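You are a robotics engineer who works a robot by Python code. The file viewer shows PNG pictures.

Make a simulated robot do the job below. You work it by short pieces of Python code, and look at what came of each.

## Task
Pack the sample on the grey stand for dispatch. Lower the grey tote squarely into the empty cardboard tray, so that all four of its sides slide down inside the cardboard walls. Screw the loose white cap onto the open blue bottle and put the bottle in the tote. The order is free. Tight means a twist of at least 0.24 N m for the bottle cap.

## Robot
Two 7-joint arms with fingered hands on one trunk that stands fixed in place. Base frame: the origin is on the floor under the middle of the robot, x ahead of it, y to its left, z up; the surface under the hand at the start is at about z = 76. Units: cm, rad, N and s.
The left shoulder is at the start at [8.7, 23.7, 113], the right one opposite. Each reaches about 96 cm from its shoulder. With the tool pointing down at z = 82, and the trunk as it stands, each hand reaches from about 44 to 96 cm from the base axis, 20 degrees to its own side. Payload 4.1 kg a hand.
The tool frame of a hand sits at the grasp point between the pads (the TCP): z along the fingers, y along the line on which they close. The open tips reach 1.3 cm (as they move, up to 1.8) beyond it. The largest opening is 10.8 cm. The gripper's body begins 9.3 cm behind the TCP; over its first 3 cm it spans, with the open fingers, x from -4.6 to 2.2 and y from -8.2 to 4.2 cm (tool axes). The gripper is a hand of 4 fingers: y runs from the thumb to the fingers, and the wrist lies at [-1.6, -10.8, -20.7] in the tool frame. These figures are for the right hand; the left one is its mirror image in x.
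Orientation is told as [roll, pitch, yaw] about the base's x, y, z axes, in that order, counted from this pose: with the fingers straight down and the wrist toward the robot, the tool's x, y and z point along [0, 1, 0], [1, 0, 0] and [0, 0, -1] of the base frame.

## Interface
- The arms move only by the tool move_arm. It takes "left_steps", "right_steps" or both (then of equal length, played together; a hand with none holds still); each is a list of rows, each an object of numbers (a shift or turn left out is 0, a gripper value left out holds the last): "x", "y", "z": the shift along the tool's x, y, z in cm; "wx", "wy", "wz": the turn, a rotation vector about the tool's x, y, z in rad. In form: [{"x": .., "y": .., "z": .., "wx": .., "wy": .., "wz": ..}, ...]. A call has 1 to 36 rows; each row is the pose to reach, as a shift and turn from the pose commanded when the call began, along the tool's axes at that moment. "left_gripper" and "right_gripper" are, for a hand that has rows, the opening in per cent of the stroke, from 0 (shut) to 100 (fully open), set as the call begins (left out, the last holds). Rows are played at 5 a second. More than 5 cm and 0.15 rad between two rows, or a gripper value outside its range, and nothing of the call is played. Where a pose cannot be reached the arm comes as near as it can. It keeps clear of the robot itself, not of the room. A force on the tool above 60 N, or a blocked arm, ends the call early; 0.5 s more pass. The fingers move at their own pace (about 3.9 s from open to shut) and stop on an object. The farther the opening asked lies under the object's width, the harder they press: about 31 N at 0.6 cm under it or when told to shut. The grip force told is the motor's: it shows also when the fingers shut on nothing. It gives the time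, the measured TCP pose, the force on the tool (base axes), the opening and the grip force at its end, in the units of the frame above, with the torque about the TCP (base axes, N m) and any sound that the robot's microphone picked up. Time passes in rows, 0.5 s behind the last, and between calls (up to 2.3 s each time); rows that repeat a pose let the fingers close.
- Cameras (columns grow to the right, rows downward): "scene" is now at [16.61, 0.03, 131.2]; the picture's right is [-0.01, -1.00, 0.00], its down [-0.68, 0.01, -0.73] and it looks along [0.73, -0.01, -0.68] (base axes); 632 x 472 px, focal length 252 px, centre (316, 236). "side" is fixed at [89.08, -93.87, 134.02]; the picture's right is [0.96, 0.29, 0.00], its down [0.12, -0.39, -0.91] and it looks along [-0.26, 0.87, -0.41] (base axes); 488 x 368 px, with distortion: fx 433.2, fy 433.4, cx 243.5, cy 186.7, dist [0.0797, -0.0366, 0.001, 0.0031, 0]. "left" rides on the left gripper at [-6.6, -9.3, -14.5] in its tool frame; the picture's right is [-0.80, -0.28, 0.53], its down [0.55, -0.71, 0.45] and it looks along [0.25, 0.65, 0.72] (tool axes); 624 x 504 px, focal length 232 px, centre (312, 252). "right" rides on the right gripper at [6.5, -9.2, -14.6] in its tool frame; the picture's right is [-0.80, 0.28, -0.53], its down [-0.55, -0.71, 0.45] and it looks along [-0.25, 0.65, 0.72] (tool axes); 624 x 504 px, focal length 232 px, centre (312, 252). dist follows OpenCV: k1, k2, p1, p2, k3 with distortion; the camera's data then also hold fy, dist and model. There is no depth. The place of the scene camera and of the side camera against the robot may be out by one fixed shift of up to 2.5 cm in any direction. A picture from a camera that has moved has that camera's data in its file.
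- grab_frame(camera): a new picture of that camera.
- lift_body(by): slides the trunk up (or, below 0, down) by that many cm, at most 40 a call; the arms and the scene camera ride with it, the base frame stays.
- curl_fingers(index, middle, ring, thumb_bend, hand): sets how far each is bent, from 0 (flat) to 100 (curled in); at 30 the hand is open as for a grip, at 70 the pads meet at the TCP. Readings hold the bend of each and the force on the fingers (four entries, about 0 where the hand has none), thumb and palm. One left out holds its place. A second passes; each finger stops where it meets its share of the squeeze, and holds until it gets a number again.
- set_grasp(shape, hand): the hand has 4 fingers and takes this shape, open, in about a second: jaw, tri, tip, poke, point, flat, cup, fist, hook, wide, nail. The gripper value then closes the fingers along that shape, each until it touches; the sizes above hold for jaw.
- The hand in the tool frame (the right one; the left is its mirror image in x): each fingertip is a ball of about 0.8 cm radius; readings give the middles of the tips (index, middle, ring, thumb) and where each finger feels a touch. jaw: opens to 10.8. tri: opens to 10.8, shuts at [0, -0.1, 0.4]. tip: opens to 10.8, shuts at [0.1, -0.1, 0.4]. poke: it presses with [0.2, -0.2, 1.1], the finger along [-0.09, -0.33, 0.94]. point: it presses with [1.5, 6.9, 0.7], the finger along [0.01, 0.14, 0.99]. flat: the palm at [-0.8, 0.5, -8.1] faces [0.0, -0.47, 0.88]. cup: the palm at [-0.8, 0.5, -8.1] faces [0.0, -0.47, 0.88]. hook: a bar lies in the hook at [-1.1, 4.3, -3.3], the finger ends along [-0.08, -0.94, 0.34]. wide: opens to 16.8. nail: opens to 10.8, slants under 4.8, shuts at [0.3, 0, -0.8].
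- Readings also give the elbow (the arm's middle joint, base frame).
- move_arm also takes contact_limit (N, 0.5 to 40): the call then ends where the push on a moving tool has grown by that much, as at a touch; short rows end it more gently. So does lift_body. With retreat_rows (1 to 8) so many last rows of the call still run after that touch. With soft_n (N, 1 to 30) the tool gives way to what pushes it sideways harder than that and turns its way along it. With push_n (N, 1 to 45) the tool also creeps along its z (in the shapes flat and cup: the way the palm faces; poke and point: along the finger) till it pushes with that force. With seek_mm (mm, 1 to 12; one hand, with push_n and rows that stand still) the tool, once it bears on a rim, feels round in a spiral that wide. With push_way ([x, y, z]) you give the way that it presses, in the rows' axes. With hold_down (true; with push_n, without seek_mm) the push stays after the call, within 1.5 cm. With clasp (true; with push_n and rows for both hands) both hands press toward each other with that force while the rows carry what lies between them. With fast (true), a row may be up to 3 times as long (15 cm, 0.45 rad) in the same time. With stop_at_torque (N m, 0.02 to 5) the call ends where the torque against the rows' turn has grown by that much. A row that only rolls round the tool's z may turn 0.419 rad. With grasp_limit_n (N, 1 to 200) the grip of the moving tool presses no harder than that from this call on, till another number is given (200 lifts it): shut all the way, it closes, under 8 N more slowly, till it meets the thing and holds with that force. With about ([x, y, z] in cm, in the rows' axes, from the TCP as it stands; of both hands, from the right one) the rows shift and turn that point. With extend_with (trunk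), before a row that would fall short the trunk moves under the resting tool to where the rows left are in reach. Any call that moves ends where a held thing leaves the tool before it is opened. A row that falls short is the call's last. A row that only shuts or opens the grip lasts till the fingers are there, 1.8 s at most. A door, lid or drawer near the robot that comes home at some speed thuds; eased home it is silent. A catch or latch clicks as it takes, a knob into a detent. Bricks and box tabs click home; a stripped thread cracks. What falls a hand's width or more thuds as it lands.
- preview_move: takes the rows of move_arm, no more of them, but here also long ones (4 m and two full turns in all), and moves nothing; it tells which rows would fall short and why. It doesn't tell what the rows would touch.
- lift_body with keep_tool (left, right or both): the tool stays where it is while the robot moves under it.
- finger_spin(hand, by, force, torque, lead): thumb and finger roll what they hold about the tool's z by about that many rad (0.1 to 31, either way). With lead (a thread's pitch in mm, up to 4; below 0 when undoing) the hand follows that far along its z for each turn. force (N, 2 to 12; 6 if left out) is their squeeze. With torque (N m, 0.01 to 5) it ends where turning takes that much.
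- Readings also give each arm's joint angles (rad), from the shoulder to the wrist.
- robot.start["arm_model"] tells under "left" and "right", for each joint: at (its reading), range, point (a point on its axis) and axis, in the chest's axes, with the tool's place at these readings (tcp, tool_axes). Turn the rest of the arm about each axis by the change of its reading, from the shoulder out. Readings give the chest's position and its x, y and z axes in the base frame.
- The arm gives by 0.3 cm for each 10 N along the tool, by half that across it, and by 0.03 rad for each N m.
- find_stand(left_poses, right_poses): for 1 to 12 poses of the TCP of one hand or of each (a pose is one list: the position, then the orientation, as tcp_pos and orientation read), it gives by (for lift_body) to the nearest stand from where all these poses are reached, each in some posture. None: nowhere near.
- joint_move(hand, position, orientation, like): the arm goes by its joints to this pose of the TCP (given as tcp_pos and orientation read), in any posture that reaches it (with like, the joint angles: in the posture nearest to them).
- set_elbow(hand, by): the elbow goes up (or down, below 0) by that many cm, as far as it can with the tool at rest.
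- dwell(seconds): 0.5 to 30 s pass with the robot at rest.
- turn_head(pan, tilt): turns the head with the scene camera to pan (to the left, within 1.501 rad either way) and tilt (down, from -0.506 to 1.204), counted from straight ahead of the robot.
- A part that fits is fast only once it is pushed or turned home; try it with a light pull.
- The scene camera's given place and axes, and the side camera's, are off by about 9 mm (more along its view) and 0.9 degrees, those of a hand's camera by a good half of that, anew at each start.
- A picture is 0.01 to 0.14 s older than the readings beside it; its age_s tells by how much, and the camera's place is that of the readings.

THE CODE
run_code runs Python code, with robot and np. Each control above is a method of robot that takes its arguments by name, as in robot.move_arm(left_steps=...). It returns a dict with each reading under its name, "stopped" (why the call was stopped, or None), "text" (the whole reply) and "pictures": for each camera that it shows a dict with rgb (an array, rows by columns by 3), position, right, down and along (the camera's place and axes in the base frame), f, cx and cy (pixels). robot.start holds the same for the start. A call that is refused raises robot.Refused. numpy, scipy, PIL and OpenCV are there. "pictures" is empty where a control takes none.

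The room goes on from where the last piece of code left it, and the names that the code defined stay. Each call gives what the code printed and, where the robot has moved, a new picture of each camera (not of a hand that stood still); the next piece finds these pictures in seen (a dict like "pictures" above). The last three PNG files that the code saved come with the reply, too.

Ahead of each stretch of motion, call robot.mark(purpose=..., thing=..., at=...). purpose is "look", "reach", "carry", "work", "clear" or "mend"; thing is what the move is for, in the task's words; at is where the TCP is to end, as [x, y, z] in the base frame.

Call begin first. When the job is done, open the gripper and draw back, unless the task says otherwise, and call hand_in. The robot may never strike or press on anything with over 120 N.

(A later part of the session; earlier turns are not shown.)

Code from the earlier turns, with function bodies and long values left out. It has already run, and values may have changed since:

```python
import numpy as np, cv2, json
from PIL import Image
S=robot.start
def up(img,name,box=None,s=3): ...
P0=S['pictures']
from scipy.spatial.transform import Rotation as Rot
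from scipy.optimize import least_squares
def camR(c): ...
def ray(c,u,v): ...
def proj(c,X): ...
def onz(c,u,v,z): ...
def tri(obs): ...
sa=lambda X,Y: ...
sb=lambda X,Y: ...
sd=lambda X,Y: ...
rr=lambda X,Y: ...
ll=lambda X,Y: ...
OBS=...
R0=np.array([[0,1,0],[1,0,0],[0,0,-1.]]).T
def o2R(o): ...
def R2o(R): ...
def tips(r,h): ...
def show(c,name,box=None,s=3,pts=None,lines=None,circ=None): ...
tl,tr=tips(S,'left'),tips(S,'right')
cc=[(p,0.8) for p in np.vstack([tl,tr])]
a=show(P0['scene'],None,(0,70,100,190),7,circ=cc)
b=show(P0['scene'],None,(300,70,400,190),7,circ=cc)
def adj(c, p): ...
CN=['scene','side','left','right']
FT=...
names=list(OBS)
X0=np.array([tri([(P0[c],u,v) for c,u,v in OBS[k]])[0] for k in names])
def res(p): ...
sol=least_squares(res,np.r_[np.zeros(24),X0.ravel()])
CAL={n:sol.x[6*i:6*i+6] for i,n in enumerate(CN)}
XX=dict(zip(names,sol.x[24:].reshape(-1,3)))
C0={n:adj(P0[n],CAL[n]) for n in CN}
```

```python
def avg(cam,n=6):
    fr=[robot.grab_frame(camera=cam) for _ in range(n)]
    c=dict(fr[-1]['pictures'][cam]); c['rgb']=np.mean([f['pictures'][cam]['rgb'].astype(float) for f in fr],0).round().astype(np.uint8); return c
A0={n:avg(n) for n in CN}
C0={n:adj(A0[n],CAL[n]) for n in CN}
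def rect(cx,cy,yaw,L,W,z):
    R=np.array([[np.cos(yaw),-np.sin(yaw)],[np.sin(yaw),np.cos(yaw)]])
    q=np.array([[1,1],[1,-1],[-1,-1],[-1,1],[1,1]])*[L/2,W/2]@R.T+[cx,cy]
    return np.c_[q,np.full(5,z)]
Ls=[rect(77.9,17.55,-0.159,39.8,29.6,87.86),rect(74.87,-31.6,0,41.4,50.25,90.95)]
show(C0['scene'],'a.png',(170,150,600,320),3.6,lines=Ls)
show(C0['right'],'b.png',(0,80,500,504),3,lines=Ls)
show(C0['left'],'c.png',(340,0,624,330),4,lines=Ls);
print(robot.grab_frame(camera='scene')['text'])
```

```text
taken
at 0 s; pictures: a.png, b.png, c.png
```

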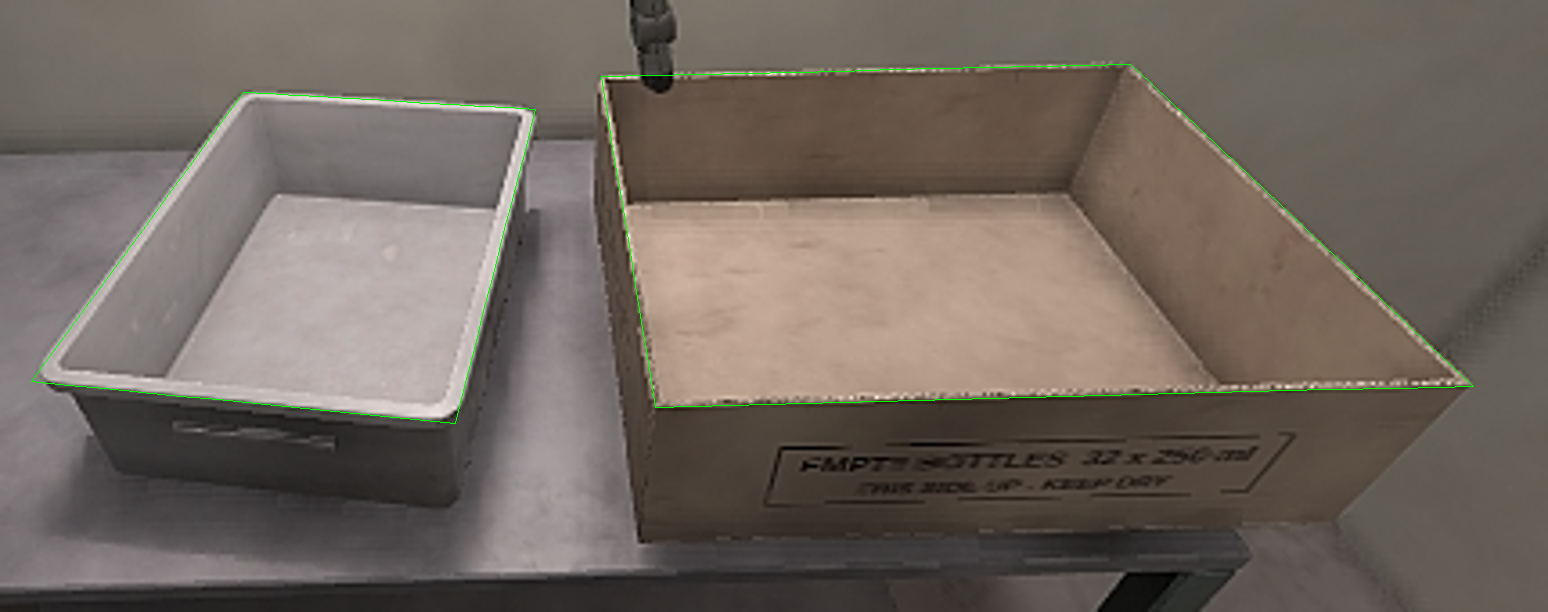

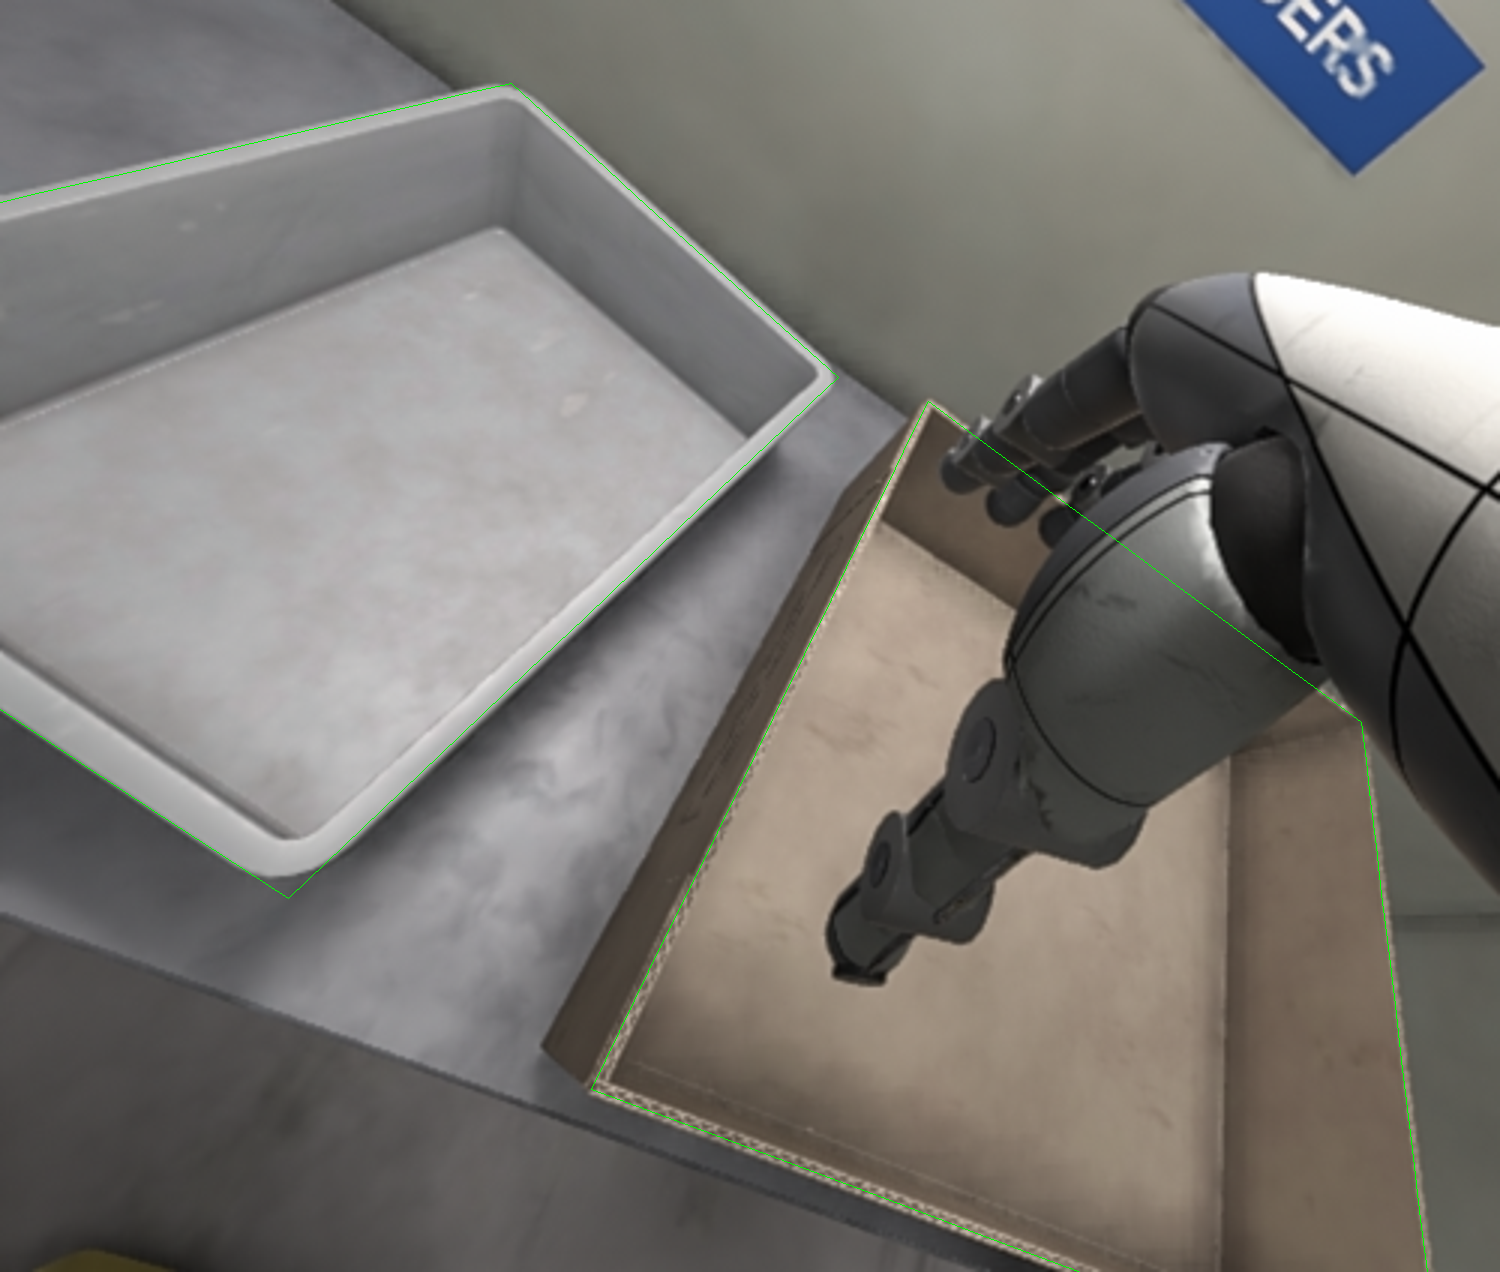

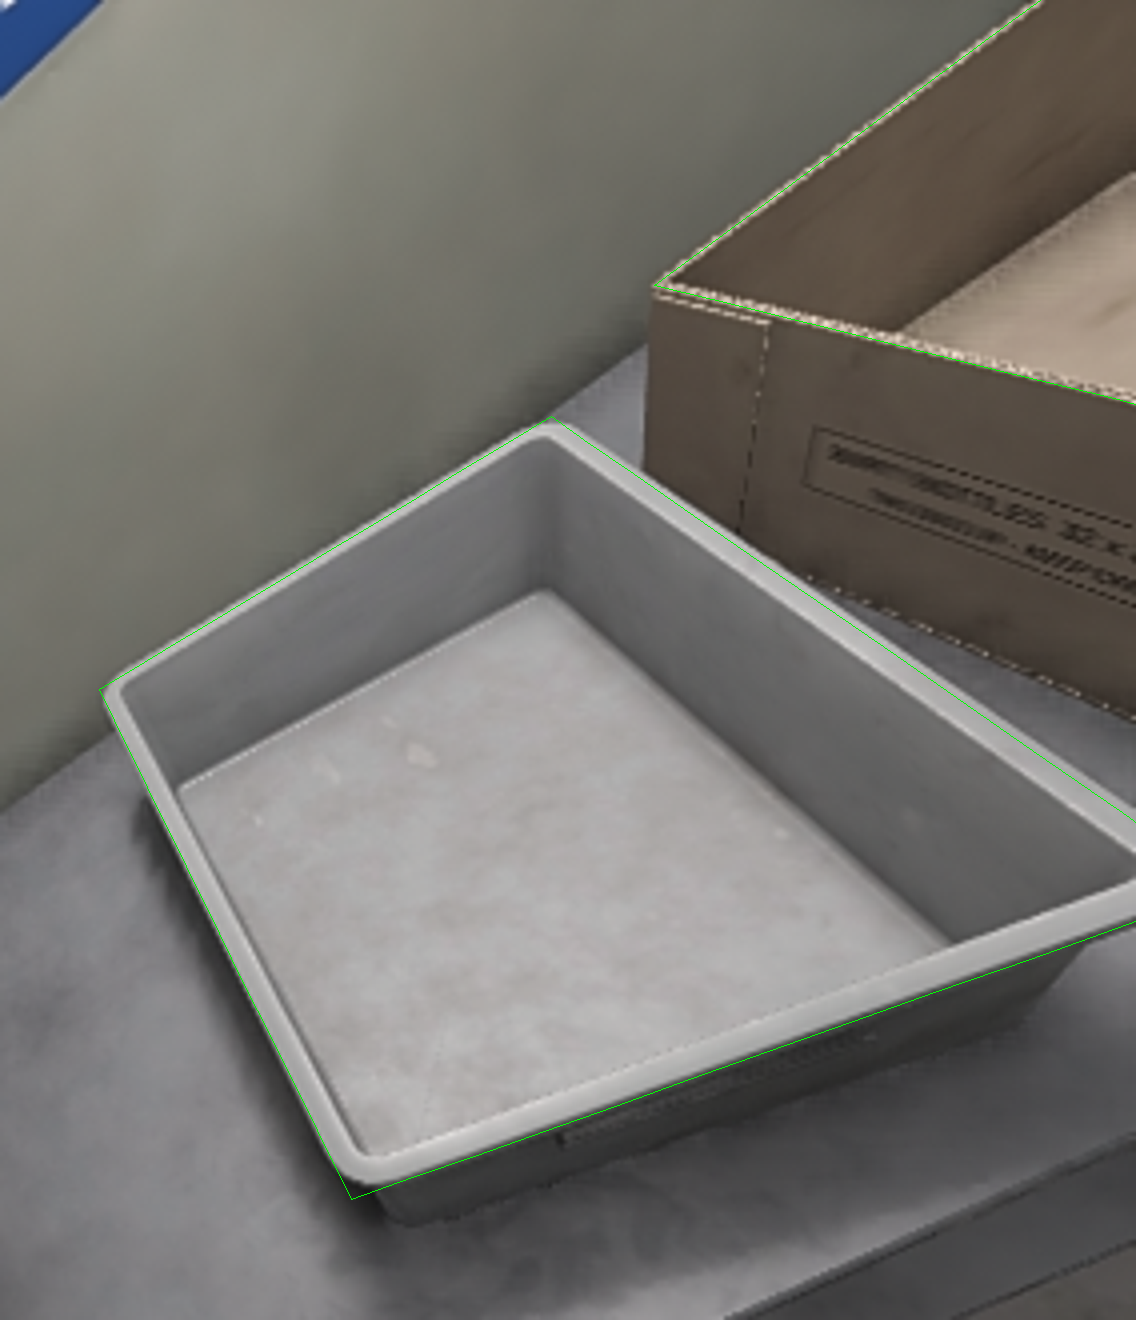

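```python
from scipy.ndimage import map_coordinates
def samp(c,X):
    p=proj(c,X)-0.5
    return np.stack([map_coordinates(c['rgb'][...,k].astype(float),[p[:,1],p[:,0]],order=1,cval=0) for k in range(3)],1)
def ortho(c,o,ex,ey,rx,ry,s=20):
    xs=np.arange(rx[0],rx[1],1/s)+.5/s; ys=np.arange(ry[0],ry[1],1/s)+.5/s
    A,B=np.meshgrid(xs,ys); X=np.array(o)+A.reshape(-1,1)*np.array(ex)+B.reshape(-1,1)*np.array(ey)
    return np.clip(samp(c,X).reshape(len(ys),len(xs),3),0,255).astype(np.uint8)
def edges(c,cx,cy,yaw,z,L,W,span=2.5,fr=(-.7,0,.7)):
    ex=np.array([np.cos(yaw),np.sin(yaw),0]);ey=np.array([-np.sin(yaw),np.cos(yaw),0]);o=np.array([cx,cy,z])
    out={}
    for nm,n,t,h,l in [('far',ex,ey,L/2,W/2),('near',-ex,ey,L/2,W/2),('left',ey,ex,W/2,L/2),('right',-ey,ex,W/2,L/2)]:
        rs=[]
        for f in fr:
            ds=np.arange(h-span,h+1.2,.02)
            pp=proj(c,o+n*h+t*f*l)[0]
            if not(5<pp[0]<c['rgb'].shape[1]-5 and 5<pp[1]<c['rgb'].shape[0]-5): rs.append(None);continue
            pr=np.mean([samp(c,o+np.outer(ds,n)+t*(f*l+e)).mean(1) for e in np.linspace(-2,2,21)],0)
            from scipy.ndimage import gaussian_filter1d
            g=gaussian_filter1d(pr,4,order=1); rs.append((round(ds[g.argmax()],2),round(ds[g.argmin()],2)))
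        out[nm]=rs
    return out
for n in CN:
    print(n)
    for k,v in edges(C0[n],77.9,17.55,-.159,87.86,39.8,29.6).items(): print('  tote',k,[None if a is None else tuple(map(float,a)) for a in v])
    for k,v in edges(C0[n],74.87,-31.6,0,90.95,41.4,50.25,1.5).items(): print('  tray',k,[None if a is None else tuple(map(float,a)) for a in v])
show(C0['side'],'a.png',(215,110,415,240),7);
show(C0['scene'],'b.png',(50,230,150,310),13);
show(C0['scene'],'c.png',(170,230,320,310),10);
```

```text
scene
  tote far [(18.9, 20.1), (18.92, 20.04), (18.9, 20.06)]
  tote near [(18.62, 19.84), (18.58, 19.84), (18.56, 19.84)]
  tote left [(13.84, 15.02), (13.82, 14.96), (13.74, 14.92)]
  tote right [(13.76, 14.98), (13.8, 15.02), (13.82, 15.02)]
  tray far [(20.04, 20.72), (20.18, 21.04), (19.74, 21.04)]
  tray near [(20.1, 20.66), (21.04, 20.68), (21.04, 20.66)]
  tray left [(25.72, 24.74), (24.7, 25.2), (24.74, 25.48)]
  tray right [(24.6, 25.14), (24.48, 25.08), (24.38, 24.94)]
side
  tote far [(18.78, 20.04), (18.78, 19.96), (18.8, 20.0)]
  tote near [(18.74, 19.92), (18.7, 19.92), (18.66, 20.04)]
  tote left [(13.44, 14.92), (13.64, 15.06), (13.66, 14.88)]
  tote right [(13.76, 15.04), (13.76, 15.1), (15.78, 15.08)]
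  tray far [None, (20.18, 20.74), (20.14, 20.66)]
  tray near [(20.22, 20.72), (20.24, 20.76), (20.28, 20.82)]
  tray left [(24.46, 25.16), (24.5, 25.2), (24.58, 25.18)]
  tray right [(24.56, 25.04), None, None]
left
  tote far [(19.02, 20.24), (19.02, 20.22), (19.0, 20.22)]
  tote near [(18.52, 19.74), (18.58, 19.76), (18.58, 19.76)]
  tote left [(13.64, 14.86), (13.68, 14.9), (13.66, 14.88)]
  tote right [(13.96, 15.12), (13.94, 15.12), (13.88, 15.06)]
  tray far [None, None, (20.34, 20.9)]
  tray near [None, None, None]
  tray left [None, (24.54, 25.14), (24.72, 25.22)]
  tray right [None, None, None]
right
  tote far [(19.1, 20.36), (19.12, 20.36), (19.12, 20.36)]
  tote near [(18.72, 19.94), None, None]
  tote left [None, (13.9, 15.04), (13.82, 15.0)]
  tote right [(13.8, 14.98), (13.84, 15.06), (13.8, 15.02)]
  tray far [(20.34, 21.0), (19.94, 21.88), (20.0, 21.58)]
  tray near [None, None, (20.38, 20.88)]
  tray left [(24.56, 25.14), (24.6, 25.14), (24.58, 25.38)]
  tray right [(25.1, 25.76), (25.14, 25.84), (25.14, 25.9)]
at 0 s; pictures: a.png, b.png, c.png
```

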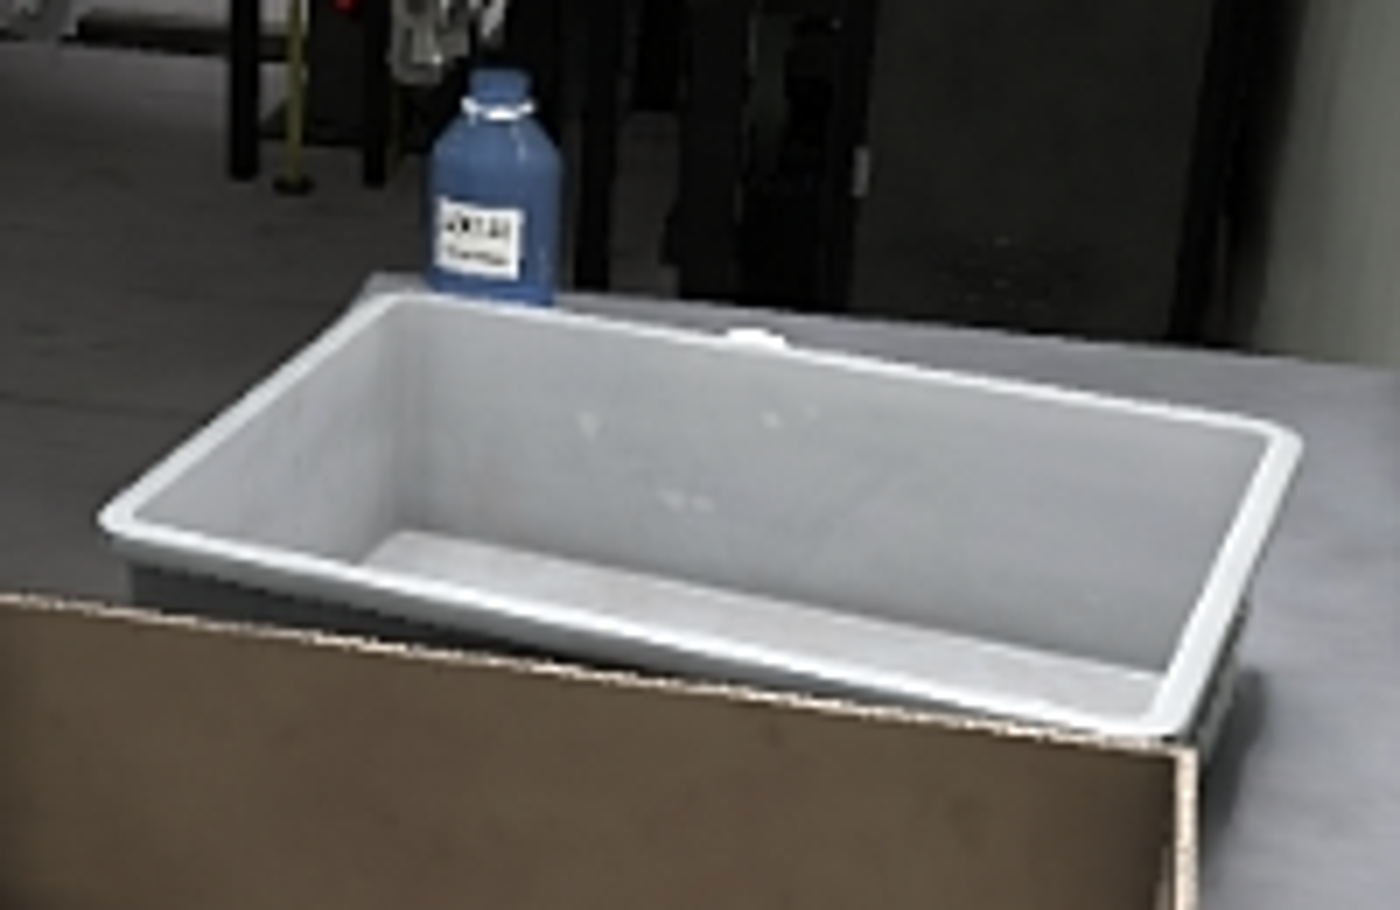

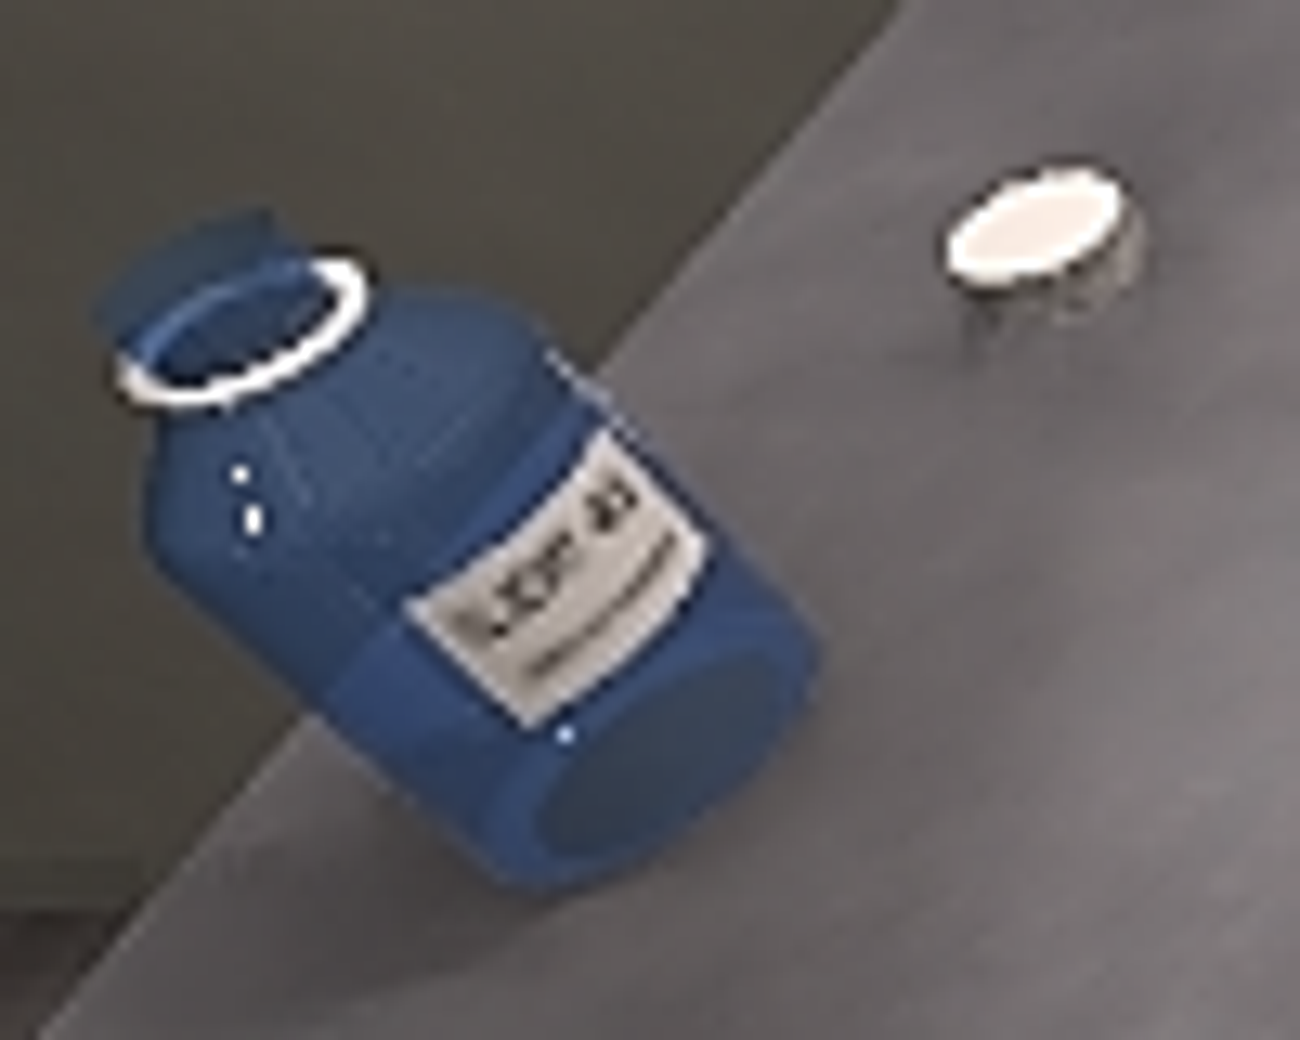

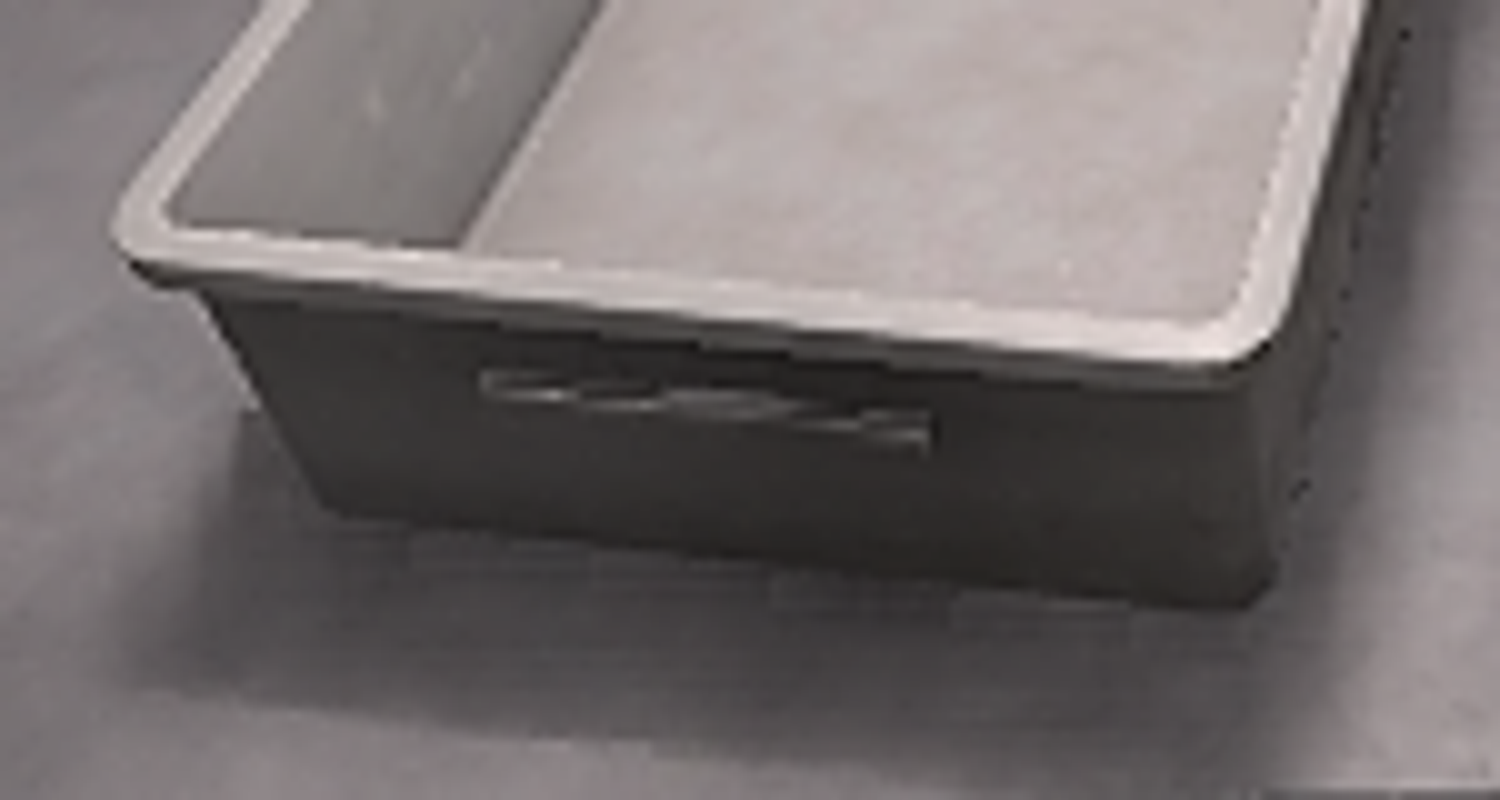

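```python
AM=S['arm_model']
def fk(h,q,chest=None):
    m=AM[h]; ch=chest or (np.array(S['chest position']),np.array(S['chest axes']).T)
    R=np.eye(3);t=np.zeros(3);pts=[]
    for i in range(7):
        p=np.array(m['point'][i]);a=np.array(m['axis'][i]);a=a/np.linalg.norm(a)
        pts.append(R@p+t)
        Ri=Rot.from_rotvec(a*(q[i]-m['at'][i])).as_matrix()
        t=t+R@(p-Ri@p);R=R@Ri
    tcp=R@np.array(m['tcp'])+t; Rt=R@np.array(m['tool_axes']).T
    return ch[1]@tcp+ch[0],ch[1]@Rt,np.array(pts)@ch[1].T+ch[0]
for h in('left','right'):
    p,R,pts=fk(h,S[h+'_joint angles']);print(p,S[h+'_tcp_pos'],np.round(R2o(R),3));print(np.round((pts-p)@R,1)[-3:])
def Rz(a): return Rot.from_rotvec([0,0,a]).as_matrix()
def Ry(a): return Rot.from_rotvec([0,a,0]).as_matrix()
def Rx(a): return Rot.from_rotvec([a,0,0]).as_matrix()
def pose(p,R): return [float(v) for v in p]+[float(v) for v in R2o(R)]
T0=np.array([78.0,17.5,0]);TY=-.159
for nm,X in [('FRin',onz(C0['left'],340+545/4,586/4,76.5)),('FLin',onz(C0['right'],500/3,80+224/3,76.5)),('NLout',onz(C0['scene'],170+32.5,230+51.3,76.17)),('NRout',onz(C0['scene'],170+127,230+61.2,76.17))]:
    print(nm,np.round(Rz(-TY)@(X-T0),2))
def grips(c,yaw,z,lean):
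    Rr=Rz(yaw)
    return (c+Rr@[0,13.9,z],Rr@Ry(-lean)@Rz(-np.pi/2)@R0),(c+Rr@[0,-13.9,z],Rr@Ry(-lean)@Rz(np.pi/2)@R0)
for lean in (0,.2,.35,.5):
  for ty in (-31.6,-29):
    G=[grips(T0,TY,85,lean),grips(T0,TY,103,lean),grips(np.array([74.9,ty,0]),0,103,lean),grips(np.array([74.9,ty,0]),0,85.5,lean)]
    a=robot.find_stand(left_poses=[pose(*g[0]) for g in G]); b=robot.find_stand(right_poses=[pose(*g[1]) for g in G])
    print(lean,ty,a['text'],'|',b['text'])
```

```text
[ 53.92766708  42.45939811 118.54252574] [54.34, 42.54, 118.13] [ 0.001 -0.002  0.001]
[[ 12.1 -24.6  -5. ]
 [  1.6 -10.8 -20.7]
 [  1.6  -7.5 -16.3]]
[ 64.83696403  -5.1729971  111.00638152] [65.21, -4.87, 110.85] [-0.    -0.001 -0.001]
[[-24.5 -14.9 -18. ]
 [ -1.6 -10.8 -20.7]
 [ -1.6  -7.5 -16.3]]
FRin [ 18.62 -13.52  76.5 ]
FLin [18.73 13.53 76.5 ]
NLout [-18.69  13.21  76.17]
NRout [-18.55 -13.85  76.17]
0 -31.6 by: None | by: None
0 -29 by: None | by: None
0.2 -31.6 by: None | by: None
0.2 -29 by: None | by: None
0.35 -31.6 by: None | by: None
0.35 -29 by: None | by: 0.0
0.5 -31.6 by: None | by: 0.0
0.5 -29 by: None | by: 0.0
at 0 s; pictures: scene, side
```

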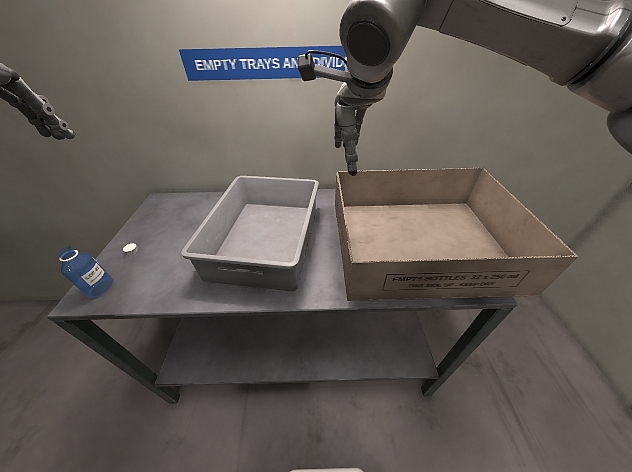

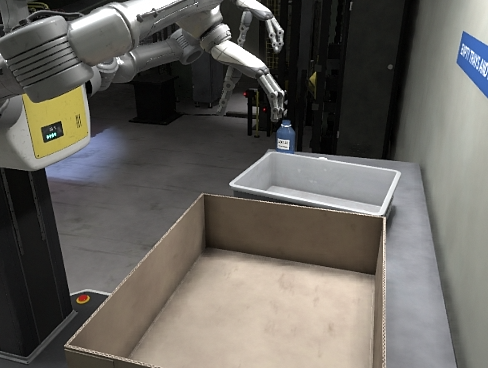

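```python
CH0=(np.array(S['chest position']),np.array(S['chest axes']).T)
def ik(h,p,R,q0,chest=None,w=0.02,mar=0.05):
    rg=np.array(AM[h]['range']); lo,hi=rg[:,0]+mar,rg[:,1]-mar
    q0=np.clip(q0,lo+1e-4,hi-1e-4)
    def f(q):
        a,B,_=fk(h,q,chest); return np.r_[a-p,20*Rot.from_matrix(B@R.T).as_rotvec(),w*(q-q0)]
    s=least_squares(f,q0,bounds=(lo,hi),max_nfev=60)
    return s.x,np.linalg.norm(s.fun[:6])
for h in('left','right'):
    m=AM[h]; q=np.array(m['at']); ds=[]
    for e in (0.05,.2,.3,.4,.6,.8,1.0):
        q[3]=e; _,_,pts=fk(h,q); ds.append(round(np.linalg.norm(pts[5]-pts[1]),1))
    print(h,ds,pts[1])
SH={'left':np.array([8.7,23.7,113.]),'right':np.array([8.7,-23.7,113.])}
WR={'left':np.array([1.6,-10.8,-20.7]),'right':np.array([-1.6,-10.8,-20.7])}
def wd(h,p,R,dz=0): return np.linalg.norm(p+R@WR[h]-SH[h]-[0,0,dz])
for lean in (0,.35,.5,.65,.8):
    G=[grips(T0,TY,85,lean),grips(T0,TY,102,lean),grips(np.array([74.9,-29,0]),0,102,lean),grips(np.array([74.9,-29,0]),0,85.5,lean)]
    print(lean,[round(wd('left',*g[0]),1) for g in G],[round(wd('right',*g[1]),1) for g in G])
    print('   ',[robot.find_stand(left_poses=[pose(*g[0])])['by'] for g in G],[robot.find_stand(right_poses=[pose(*g[1])])['by'] for g in G])
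```

```text
left [np.float64(71.9), np.float64(72.6), np.float64(72.8), np.float64(72.8), np.float64(72.3), np.float64(71.1), np.float64(69.2)] [  8.7034    23.691105 112.956518]
right [np.float64(71.6), np.float64(71.2), np.float64(70.8), np.float64(70.1), np.float64(68.3), np.float64(65.9), np.float64(62.7)] [  9.17956  -23.196893 114.555595]
0 [np.float64(77.3), np.float64(77.5), np.float64(74.0), np.float64(73.7)] [np.float64(69.4), np.float64(69.7), np.float64(74.8), np.float64(74.5)]
    [None, None, None, None] [0.0, 0.0, None, None]
0.35 [np.float64(70.8), np.float64(70.9), np.float64(67.4), np.float64(67.2)] [np.float64(62.9), np.float64(63.1), np.float64(68.2), np.float64(68.0)]
    [None, None, 20.0, 0.0] [-10.0, 0.0, 0.0, 0.0]
0.5 [np.float64(68.3), np.float64(68.1), np.float64(64.6), np.float64(64.7)] [np.float64(60.5), np.float64(60.3), np.float64(65.5), np.float64(65.6)]
    [0.0, 0.0, 20.0, 0.0] [-10.0, 0.0, 0.0, -10.0]
0.65 [np.float64(66.1), np.float64(65.5), np.float64(62.0), np.float64(62.5)] [np.float64(58.3), np.float64(57.7), np.float64(62.9), np.float64(63.4)]
    [-10.0, 0.0, 20.0, 0.0] [0.0, 0.0, 0.0, -10.0]
0.8 [np.float64(64.2), np.float64(63.2), np.float64(59.6), np.float64(60.7)] [np.float64(56.6), np.float64(55.4), np.float64(60.6), np.float64(61.6)]
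    [-10.0, 0.0, 20.0, 0.0] [0.0, 0.0, 0.0, -10.0]
at 0 s; pictures: scene, side
```

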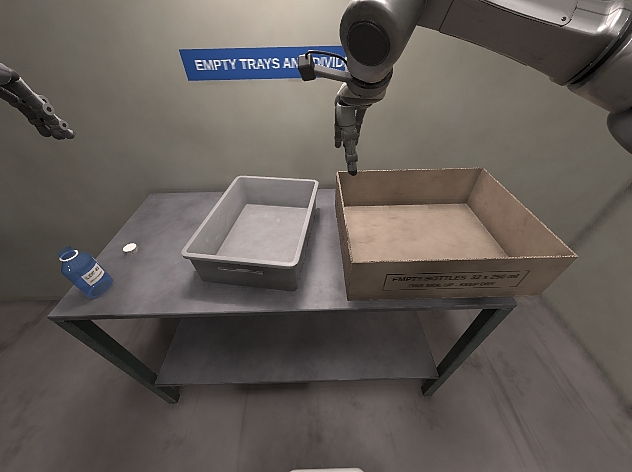

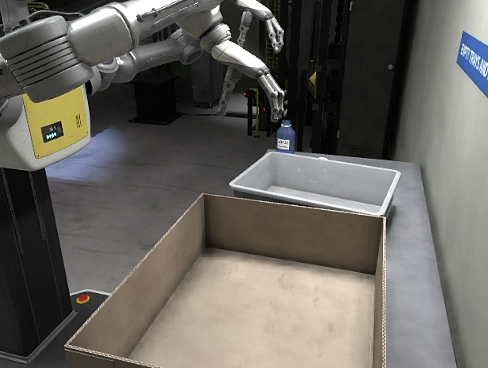

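```python
CMD={h:(np.array(S[h+'_tcp_pos']),R0.copy()) for h in('left','right')}
def rows(h,poses,base=None):
    p0,Ra=base or CMD[h]; out=[]
    for p,R in poses:
        d=Ra.T@(np.array(p)-p0); w=Rot.from_matrix(Ra.T@R).as_rotvec()
        out.append(dict(zip(['x','y','z','wx','wy','wz'],map(float,np.r_[d,w]))))
    return out
def prev(L=None,R=None):
    kw={}
    if L: kw['left_steps']=rows('left',L)
    if R: kw['right_steps']=rows('right',R)
    return robot.preview_move(**kw)
for lean in (.5,.65):
    G=[grips(T0,TY,95,lean),grips(T0,TY,85,lean),grips(T0,TY,102,lean),grips(np.array([74.9,-5,0]),-.08,102,lean),grips(np.array([74.9,-29,0]),0,102,lean),grips(np.array([74.9,-29,0]),0,85.5,lean)]
    r=prev([g[0] for g in G],[g[1] for g in G]); print(r['text'])
    for i,h in enumerate(('left','right')):
        q=np.array(S[h+'_joint angles'])
        for g in G:
            q,e=ik(h,*g[i],q); print(h,np.round(q,2),round(e,2),np.round(fk(h,q)[2][3],1))
print(r.keys())
```

```text
left hand would fall short: row 5, 6 (row 5: the arm would meet the other arm; short by 7.7 cm and 0.035 rad; another posture of the arm reaches the last pose; with extend_with the robot looks for a place from which the rows are in reach)
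right hand would fall short: row 1, 2, 3, 4, 5, 6 (row 1: joint 7 at its end (1 is at the shoulder); short by 7.0 cm and 0.489 rad; another posture of the arm reaches the last pose; with extend_with the robot looks for a place from which the rows are in reach)
left fingertips at the last pose, as now bent (base frame): [[74.2, -21.3, 84.9], [75.9, -21.3, 85.8], [77.2, -21.4, 87.0], [75.5, -9.1, 85.9]]
right fingertips at the last pose, as now bent (base frame): [[74.2, -37.0, 84.8], [75.9, -36.9, 85.7], [77.3, -36.9, 86.9], [75.6, -49.2, 85.7]]
left [ 1.12  0.88 -0.59  1.13  1.75 -1.35 -1.54] 0.0 [ 39.8  45.7 107.6]
left [ 1.01  0.81 -0.61  1.08  1.72 -1.25 -1.66] 0.0 [ 39.2  44.8 102.8]
left [ 1.22  0.9  -0.58  1.11  1.77 -1.43 -1.49] 0.0 [ 40.6  45.4 111.3]
left [ 1.23  0.75 -0.74  1.58  1.49 -1.19 -0.84] 0.0 [ 43.2  40.4 108.8]
left [ 1.52  0.38 -1.09  1.36  1.29 -0.98 -0.43] 0.0 [ 47.6  23.7 114. ]
left [ 1.3   0.31 -1.2   1.32  1.09 -0.79 -0.43] 0.0 [ 46.3  23.6 104.1]
right [ 2.2   0.32 -2.44  1.28 -2.69 -0.24 -1.7 ] 0.0 [ 41.3 -15.6 134.6]
right [ 2.    0.3  -2.36  1.25 -2.73 -0.11 -1.8 ] 0.0 [ 44.8 -16.7 127.7]
right [ 2.31  0.33 -2.48  1.27 -2.72 -0.35 -1.6 ] 0.0 [ 38.6 -15.  138.4]
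right [ 2.25  0.82 -2.52  1.46 -2.81 -0.5  -1.98] 0.15 [ 36.8 -33.8 139.4]
right [ 1.95  1.05 -2.52  0.88 -2.81 -1.16 -2.27] 1.94 [ 37.3 -44.1 130.4]
right [ 1.72  0.98 -2.47  0.94 -2.77 -0.93 -2.45] 0.0 [ 40.3 -44.1 123.2]
right hand would fall short: row 1, 2, 3 (row 1: joint 7 at its end (1 is at the shoulder); short by 4.5 cm and 0.332 rad; another posture of the arm reaches the last pose; with extend_with the robot looks for a place from which the rows are in reach)
left fingertips at the last pose, as now bent (base frame): [[74.3, -21.3, 84.8], [75.8, -21.3, 86.0], [77.0, -21.4, 87.4], [75.5, -9.1, 86.0]]
right fingertips at the last pose, as now bent (base frame): [[74.4, -37.0, 84.7], [75.9, -36.9, 85.8], [77.1, -36.9, 87.3], [75.5, -49.2, 85.8]]
left [ 1.02  0.93 -0.55  1.29  1.74 -1.2  -1.57] 0.0 [ 37.4  48.2 105.7]
left [ 0.91  0.86 -0.57  1.23  1.71 -1.1  -1.7 ] 0.0 [ 36.6  47.2 100.9]
left [ 1.11  0.95 -0.52  1.28  1.75 -1.29 -1.51] 0.0 [ 38.3  48.  109. ]
left [ 1.16  0.78 -0.73  1.71  1.35 -1.08 -0.83] 0.0 [ 42.   42.1 106.9]
left [ 1.47  0.4  -1.1   1.48  1.06 -0.94 -0.34] 0.0 [ 47.5  25.1 112. ]
left [ 1.23  0.32 -1.2   1.4   0.82 -0.76 -0.33] 0.0 [ 45.6  24.7 101.6]
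right [ 2.19  0.35 -2.4   1.37 -2.51 -0.05 -2.01] 0.0 [ 41.3 -16.8 135.1]
right [ 1.96  0.36 -2.26  1.33 -2.62  0.09 -2.1 ] 0.0 [ 45.3 -19.2 127.2]
right [ 2.33  0.35 -2.46  1.37 -2.59 -0.15 -1.82] 0.0 [ 38.  -15.4 139.3]
right [ 2.26  0.88 -2.48  1.57 -2.75 -0.32 -2.16] 0.0 [ 35.8 -35.7 139.6]
right [ 2.03  1.14 -2.52  1.1  -2.81 -0.93 -2.42] 1.07 [ 34.3 -46.2 132.4]
right [ 1.71  1.07 -2.4   1.07 -2.73 -0.79 -2.63] 0.0 [ 38.2 -46.7 123.6]
dict_keys(['stopped', 'text', 'right hand would fall short', 'left fingertips at the last pose, as now bent (base frame)', 'right fingertips at the last pose, as now bent (base frame)', 'pictures'])
at 0 s; pictures: scene, side
```

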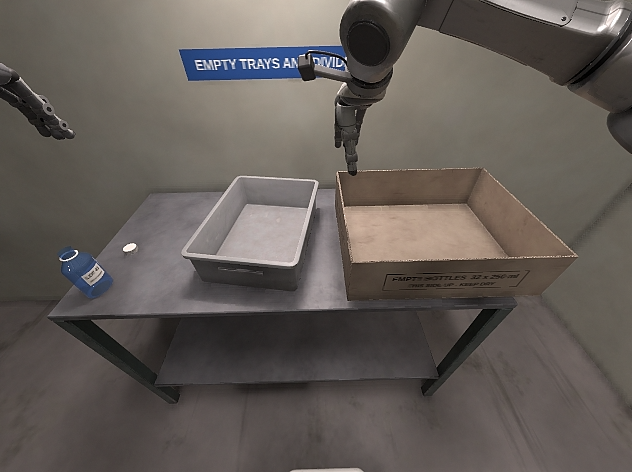

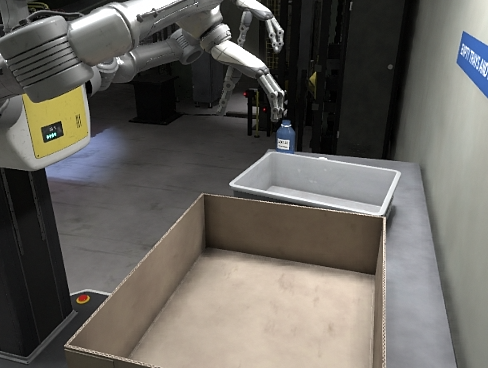

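```python
LEAN=.52
TC=np.array([74.9,-31.6,0])
G=[grips(T0,TY,99,LEAN),grips(T0,TY,85.8,LEAN),grips(T0,TY,103,LEAN),grips(np.array([74.9,-5,0]),-.08,103,LEAN),grips(TC,0,103,LEAN),grips(TC,0,86.3,LEAN)]
for i,h in enumerate(('left','right')):
    q=np.array(S[h+'_joint angles']) if i==0 else np.array([1.4,.6,-1.0,1.5,1.3,-1.1,-.6])
    for j,g in enumerate(G):
        q,e=ik(h,*g[i],q); print(h,np.round(q,2),round(e,2),np.round(fk(h,q)[2][3],1))
        if i==1 and j==0: qR=q.copy()
q0=np.array(S['right_joint angles'])
for s in np.linspace(0,1,11):
    p,R,pts=fk('right',q0+(qR-q0)*s); print(np.round(p,1),np.round(R[:,2],2),np.round(p+R@[6.5,-9.2,-14.6],1))
print(prev([g[0] for g in G[:3]])['text'])
```

```text
left [ 1.15  0.89 -0.54  1.15  1.73 -1.4  -1.51] 0.0 [ 40.   45.7 108.8]
left [ 0.99  0.81 -0.56  1.11  1.69 -1.26 -1.65] 0.0 [ 38.9  45.1 102.4]
left [ 1.21  0.89 -0.51  1.13  1.73 -1.45 -1.48] 0.0 [ 40.6  45.3 110.8]
left [ 1.22  0.73 -0.69  1.59  1.45 -1.22 -0.84] 0.0 [ 43.3  40.1 108.3]
left [ 1.55  0.32 -1.07  1.31  1.26 -0.99 -0.42] 0.0 [ 47.6  21.1 114.3]
left [ 1.32  0.25 -1.19  1.27  1.05 -0.8  -0.41] 0.0 [ 46.3  21.2 104.2]
right [ 1.33  0.56 -1.    1.59  1.09 -1.05 -0.3 ] 0.0 [ 46.1 -32.6 109. ]
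right [ 1.15  0.5  -1.08  1.54  0.91 -0.9  -0.31] 0.0 [ 44.3 -32.4 101.1]
right [ 1.37  0.55 -0.93  1.58  1.13 -1.13 -0.32] 0.0 [ 46.5 -31.9 110.4]
right [ 1.11  0.94 -0.65  1.76  1.45 -1.19 -0.73] 0.0 [ 38.5 -47.6 108.3]
right [ 1.03  1.11 -0.39  1.21  1.78 -1.47 -1.48] 0.0 [ 33.8 -52.7 110.3]
right [ 0.8   1.01 -0.4   1.21  1.73 -1.28 -1.64] 0.0 [ 32.  -52.3 102.2]
[ 64.8  -5.2 111. ] [ 0. -0. -1.] [ 55.6   1.3 125.6]
[ 59.5   4.4 111.7] [-0.21  0.4  -0.89] [ 53.6   3.7 129.2]
[ 54.7  11.9 116.7] [-0.42  0.71 -0.57] [ 53.8   4.1 133.4]
[ 52.7  16.2 124.4] [-0.48  0.87 -0.1 ] [ 56.4   2.8 136.6]
[ 55.   17.2 132.3] [-0.32  0.87  0.38] [ 60.7   0.4 137.2]
[ 61.3  15.6 137.4] [0.03 0.73 0.68] [ 65.4  -2.2 134.8]
[ 69.7  12.6 137.4] [0.48 0.52 0.71] [ 68.9  -4.1 129.5]
[ 77.5   9.3 131.8] [0.84 0.31 0.44] [ 70.   -5.  122.9]
[ 81.9   6.7 121.8] [ 0.99  0.13 -0.02] [ 68.7  -5.  116.4]
[ 81.4   4.9 109.9] [ 0.86  0.01 -0.51] [ 65.5  -4.3 111.5]
[75.8  3.8 99. ] [ 0.49 -0.08 -0.87] [ 61.6  -3.3 108.4]
every row is in reach
left fingertips at the last pose, as now bent (base frame): [[78.5, 25.2, 102.4], [80.2, 24.9, 103.4], [81.5, 24.6, 104.6], [81.8, 37.0, 103.4]]
at 0 s; pictures: scene, side
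```

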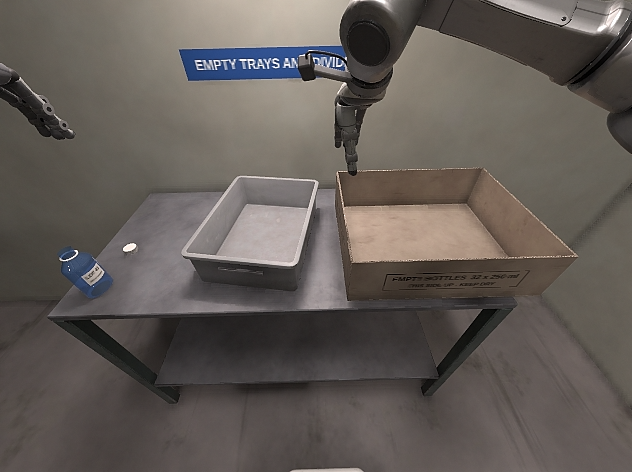

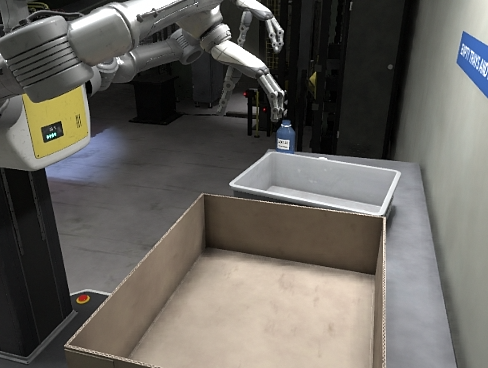

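```python
LAST=S
def rep(r,hs=('left','right')):
    global LAST; LAST=r
    print('t',r.get('time_s'),'stopped:',r['stopped'])
    known=set(S.keys())
    for k in r:
        if k not in known: print('  *',k,r[k])
    for h in hs:
        if h+'_tcp_pos' not in r: continue
        p=np.array(r[h+'_tcp_pos']);R=o2R(r[h+'_orientation'])
        print(h,p,'dp',np.round(p-CMD[h][0],2),'dR',np.round(Rot.from_matrix(R@CMD[h][1].T).as_rotvec(),3),'F',r[h+'_wrist_force'],'T',r[h+'_ft_torque'],'w',r[h+'_gripper_width'],'gf',r[h+'_gripper_force'])
        print('   ff',r[h+'_finger forces'],'tips',r[h+'_fingertips'],'q',r[h+'_joint angles'],'elb',r[h+'_elbow'])
    print('chest',r.get('chest position'))
g=grips(T0,TY,97,LEAN)[1]
robot.mark(purpose='reach',thing='grey tote',at=[float(v) for v in grips(T0,TY,85.8,LEAN)[1][0]])
try:
    r=robot.joint_move(hand='right',position=[float(v) for v in g[0]],orientation=[float(v) for v in R2o(g[1])],like=[float(v) for v in qR])
    CMD['right']=g; rep(r)
except robot.Refused as e: print('refused',e)
```

```text
t 4.4 stopped: None
left [ 54.37  42.56 118.11] dp [ 0.03  0.02 -0.02] dR [-0.001  0.003 -0.001] F [0.1, 0.3, 0.4] T [-0.01, 0.0, 0.02] w 10.76 gf 0.0
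   ff [0.1, 0.1, 0.1, 0.1, 0.0, 0.0] tips [[-0.86, 6.12, 0.45], [0.94, 6.09, 0.43], [2.82, 6.27, -0.02], [0.71, -6.03, 0.23]] q [0.88, 1.461, -0.077, 2.08, 1.489, -1.761, 0.759] elb [22.57, 59.32, 116.03]
right [75.74  3.82 97.01] dp [-0.06  0.04  0.01] dR [-0.003  0.     0.006] F [1.1, 0.5, -0.6] T [0.02, -0.02, -0.02] w 10.82 gf 0.0
   ff [0.0, 0.0, 0.0, 0.0, 0.0, 0.0] tips [[0.89, 6.08, 0.39], [-1.02, 6.21, 0.47], [-2.79, 6.19, 0.05], [-0.72, -6.02, 0.21]] q [1.293, 0.56, -0.995, 1.613, 1.059, -1.044, -0.297] elb [45.86, -33.13, 107.75]
chest [0.5, 0.18, 112.18]
at 4 s; pictures: scene, right, side
```

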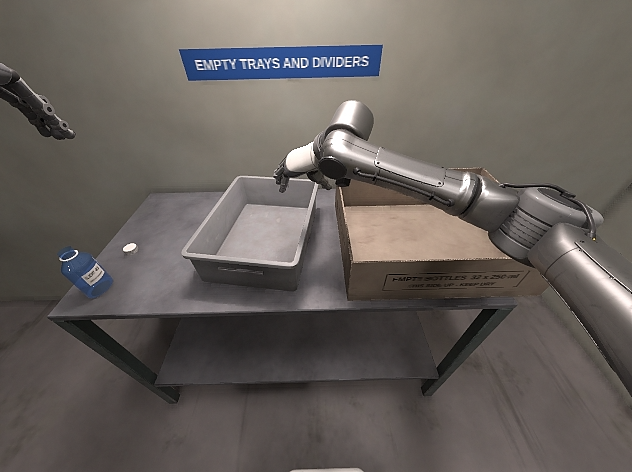

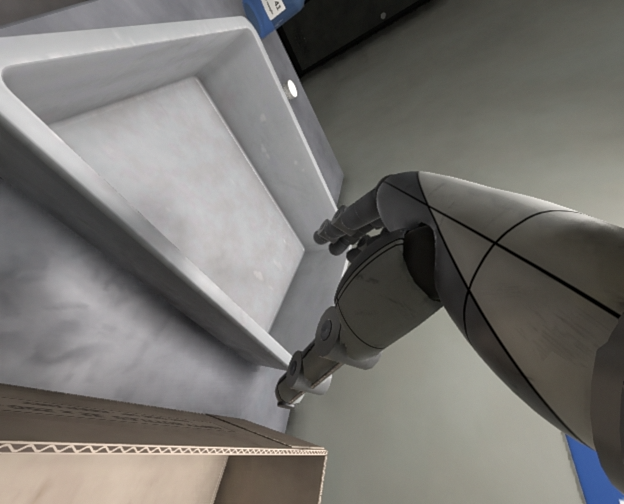

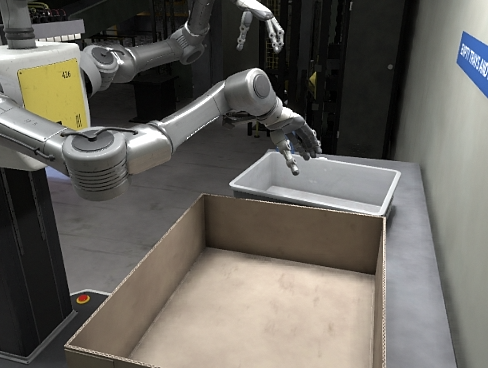

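```python
HIST=[('start',A0)]
def cal(n,c=None): return adj(c or seen[n],CAL[n])
HIST.append(('r_pre',dict(seen)))
Ls=[rect(78.0,17.5,TY,40,30,87.9),rect(78.0,17.5,TY,37.6,27.6,87.9),rect(74.87,-31.6,0,41.4,50.25,90.95)]
show(cal('right'),'a.png',(0,0,420,504),2.6,lines=Ls,pts=[XX['cap'],[60.25,61,80]])
G=[grips(T0,TY,97,LEAN),grips(T0,TY,85.8,LEAN),grips(T0,TY,103,LEAN),grips(np.array([74.9,-5,0]),-.08,103,LEAN),grips(TC,0,103,LEAN),grips(TC,0,86.3,LEAN)]
print(prev([g[0] for g in G],[g[1] for g in G])['text'])
```

```text
every row is in reach
left fingertips at the last pose, as now bent (base frame): [[74.2, -23.9, 85.7], [75.8, -23.9, 86.7], [77.2, -24.0, 87.9], [75.5, -11.7, 86.7]]
right fingertips at the last pose, as now bent (base frame): [[74.3, -39.4, 85.5], [76.0, -39.3, 86.4], [77.3, -39.3, 87.7], [75.6, -51.6, 86.5]]
at 4 s; pictures: scene, side, a.png
```

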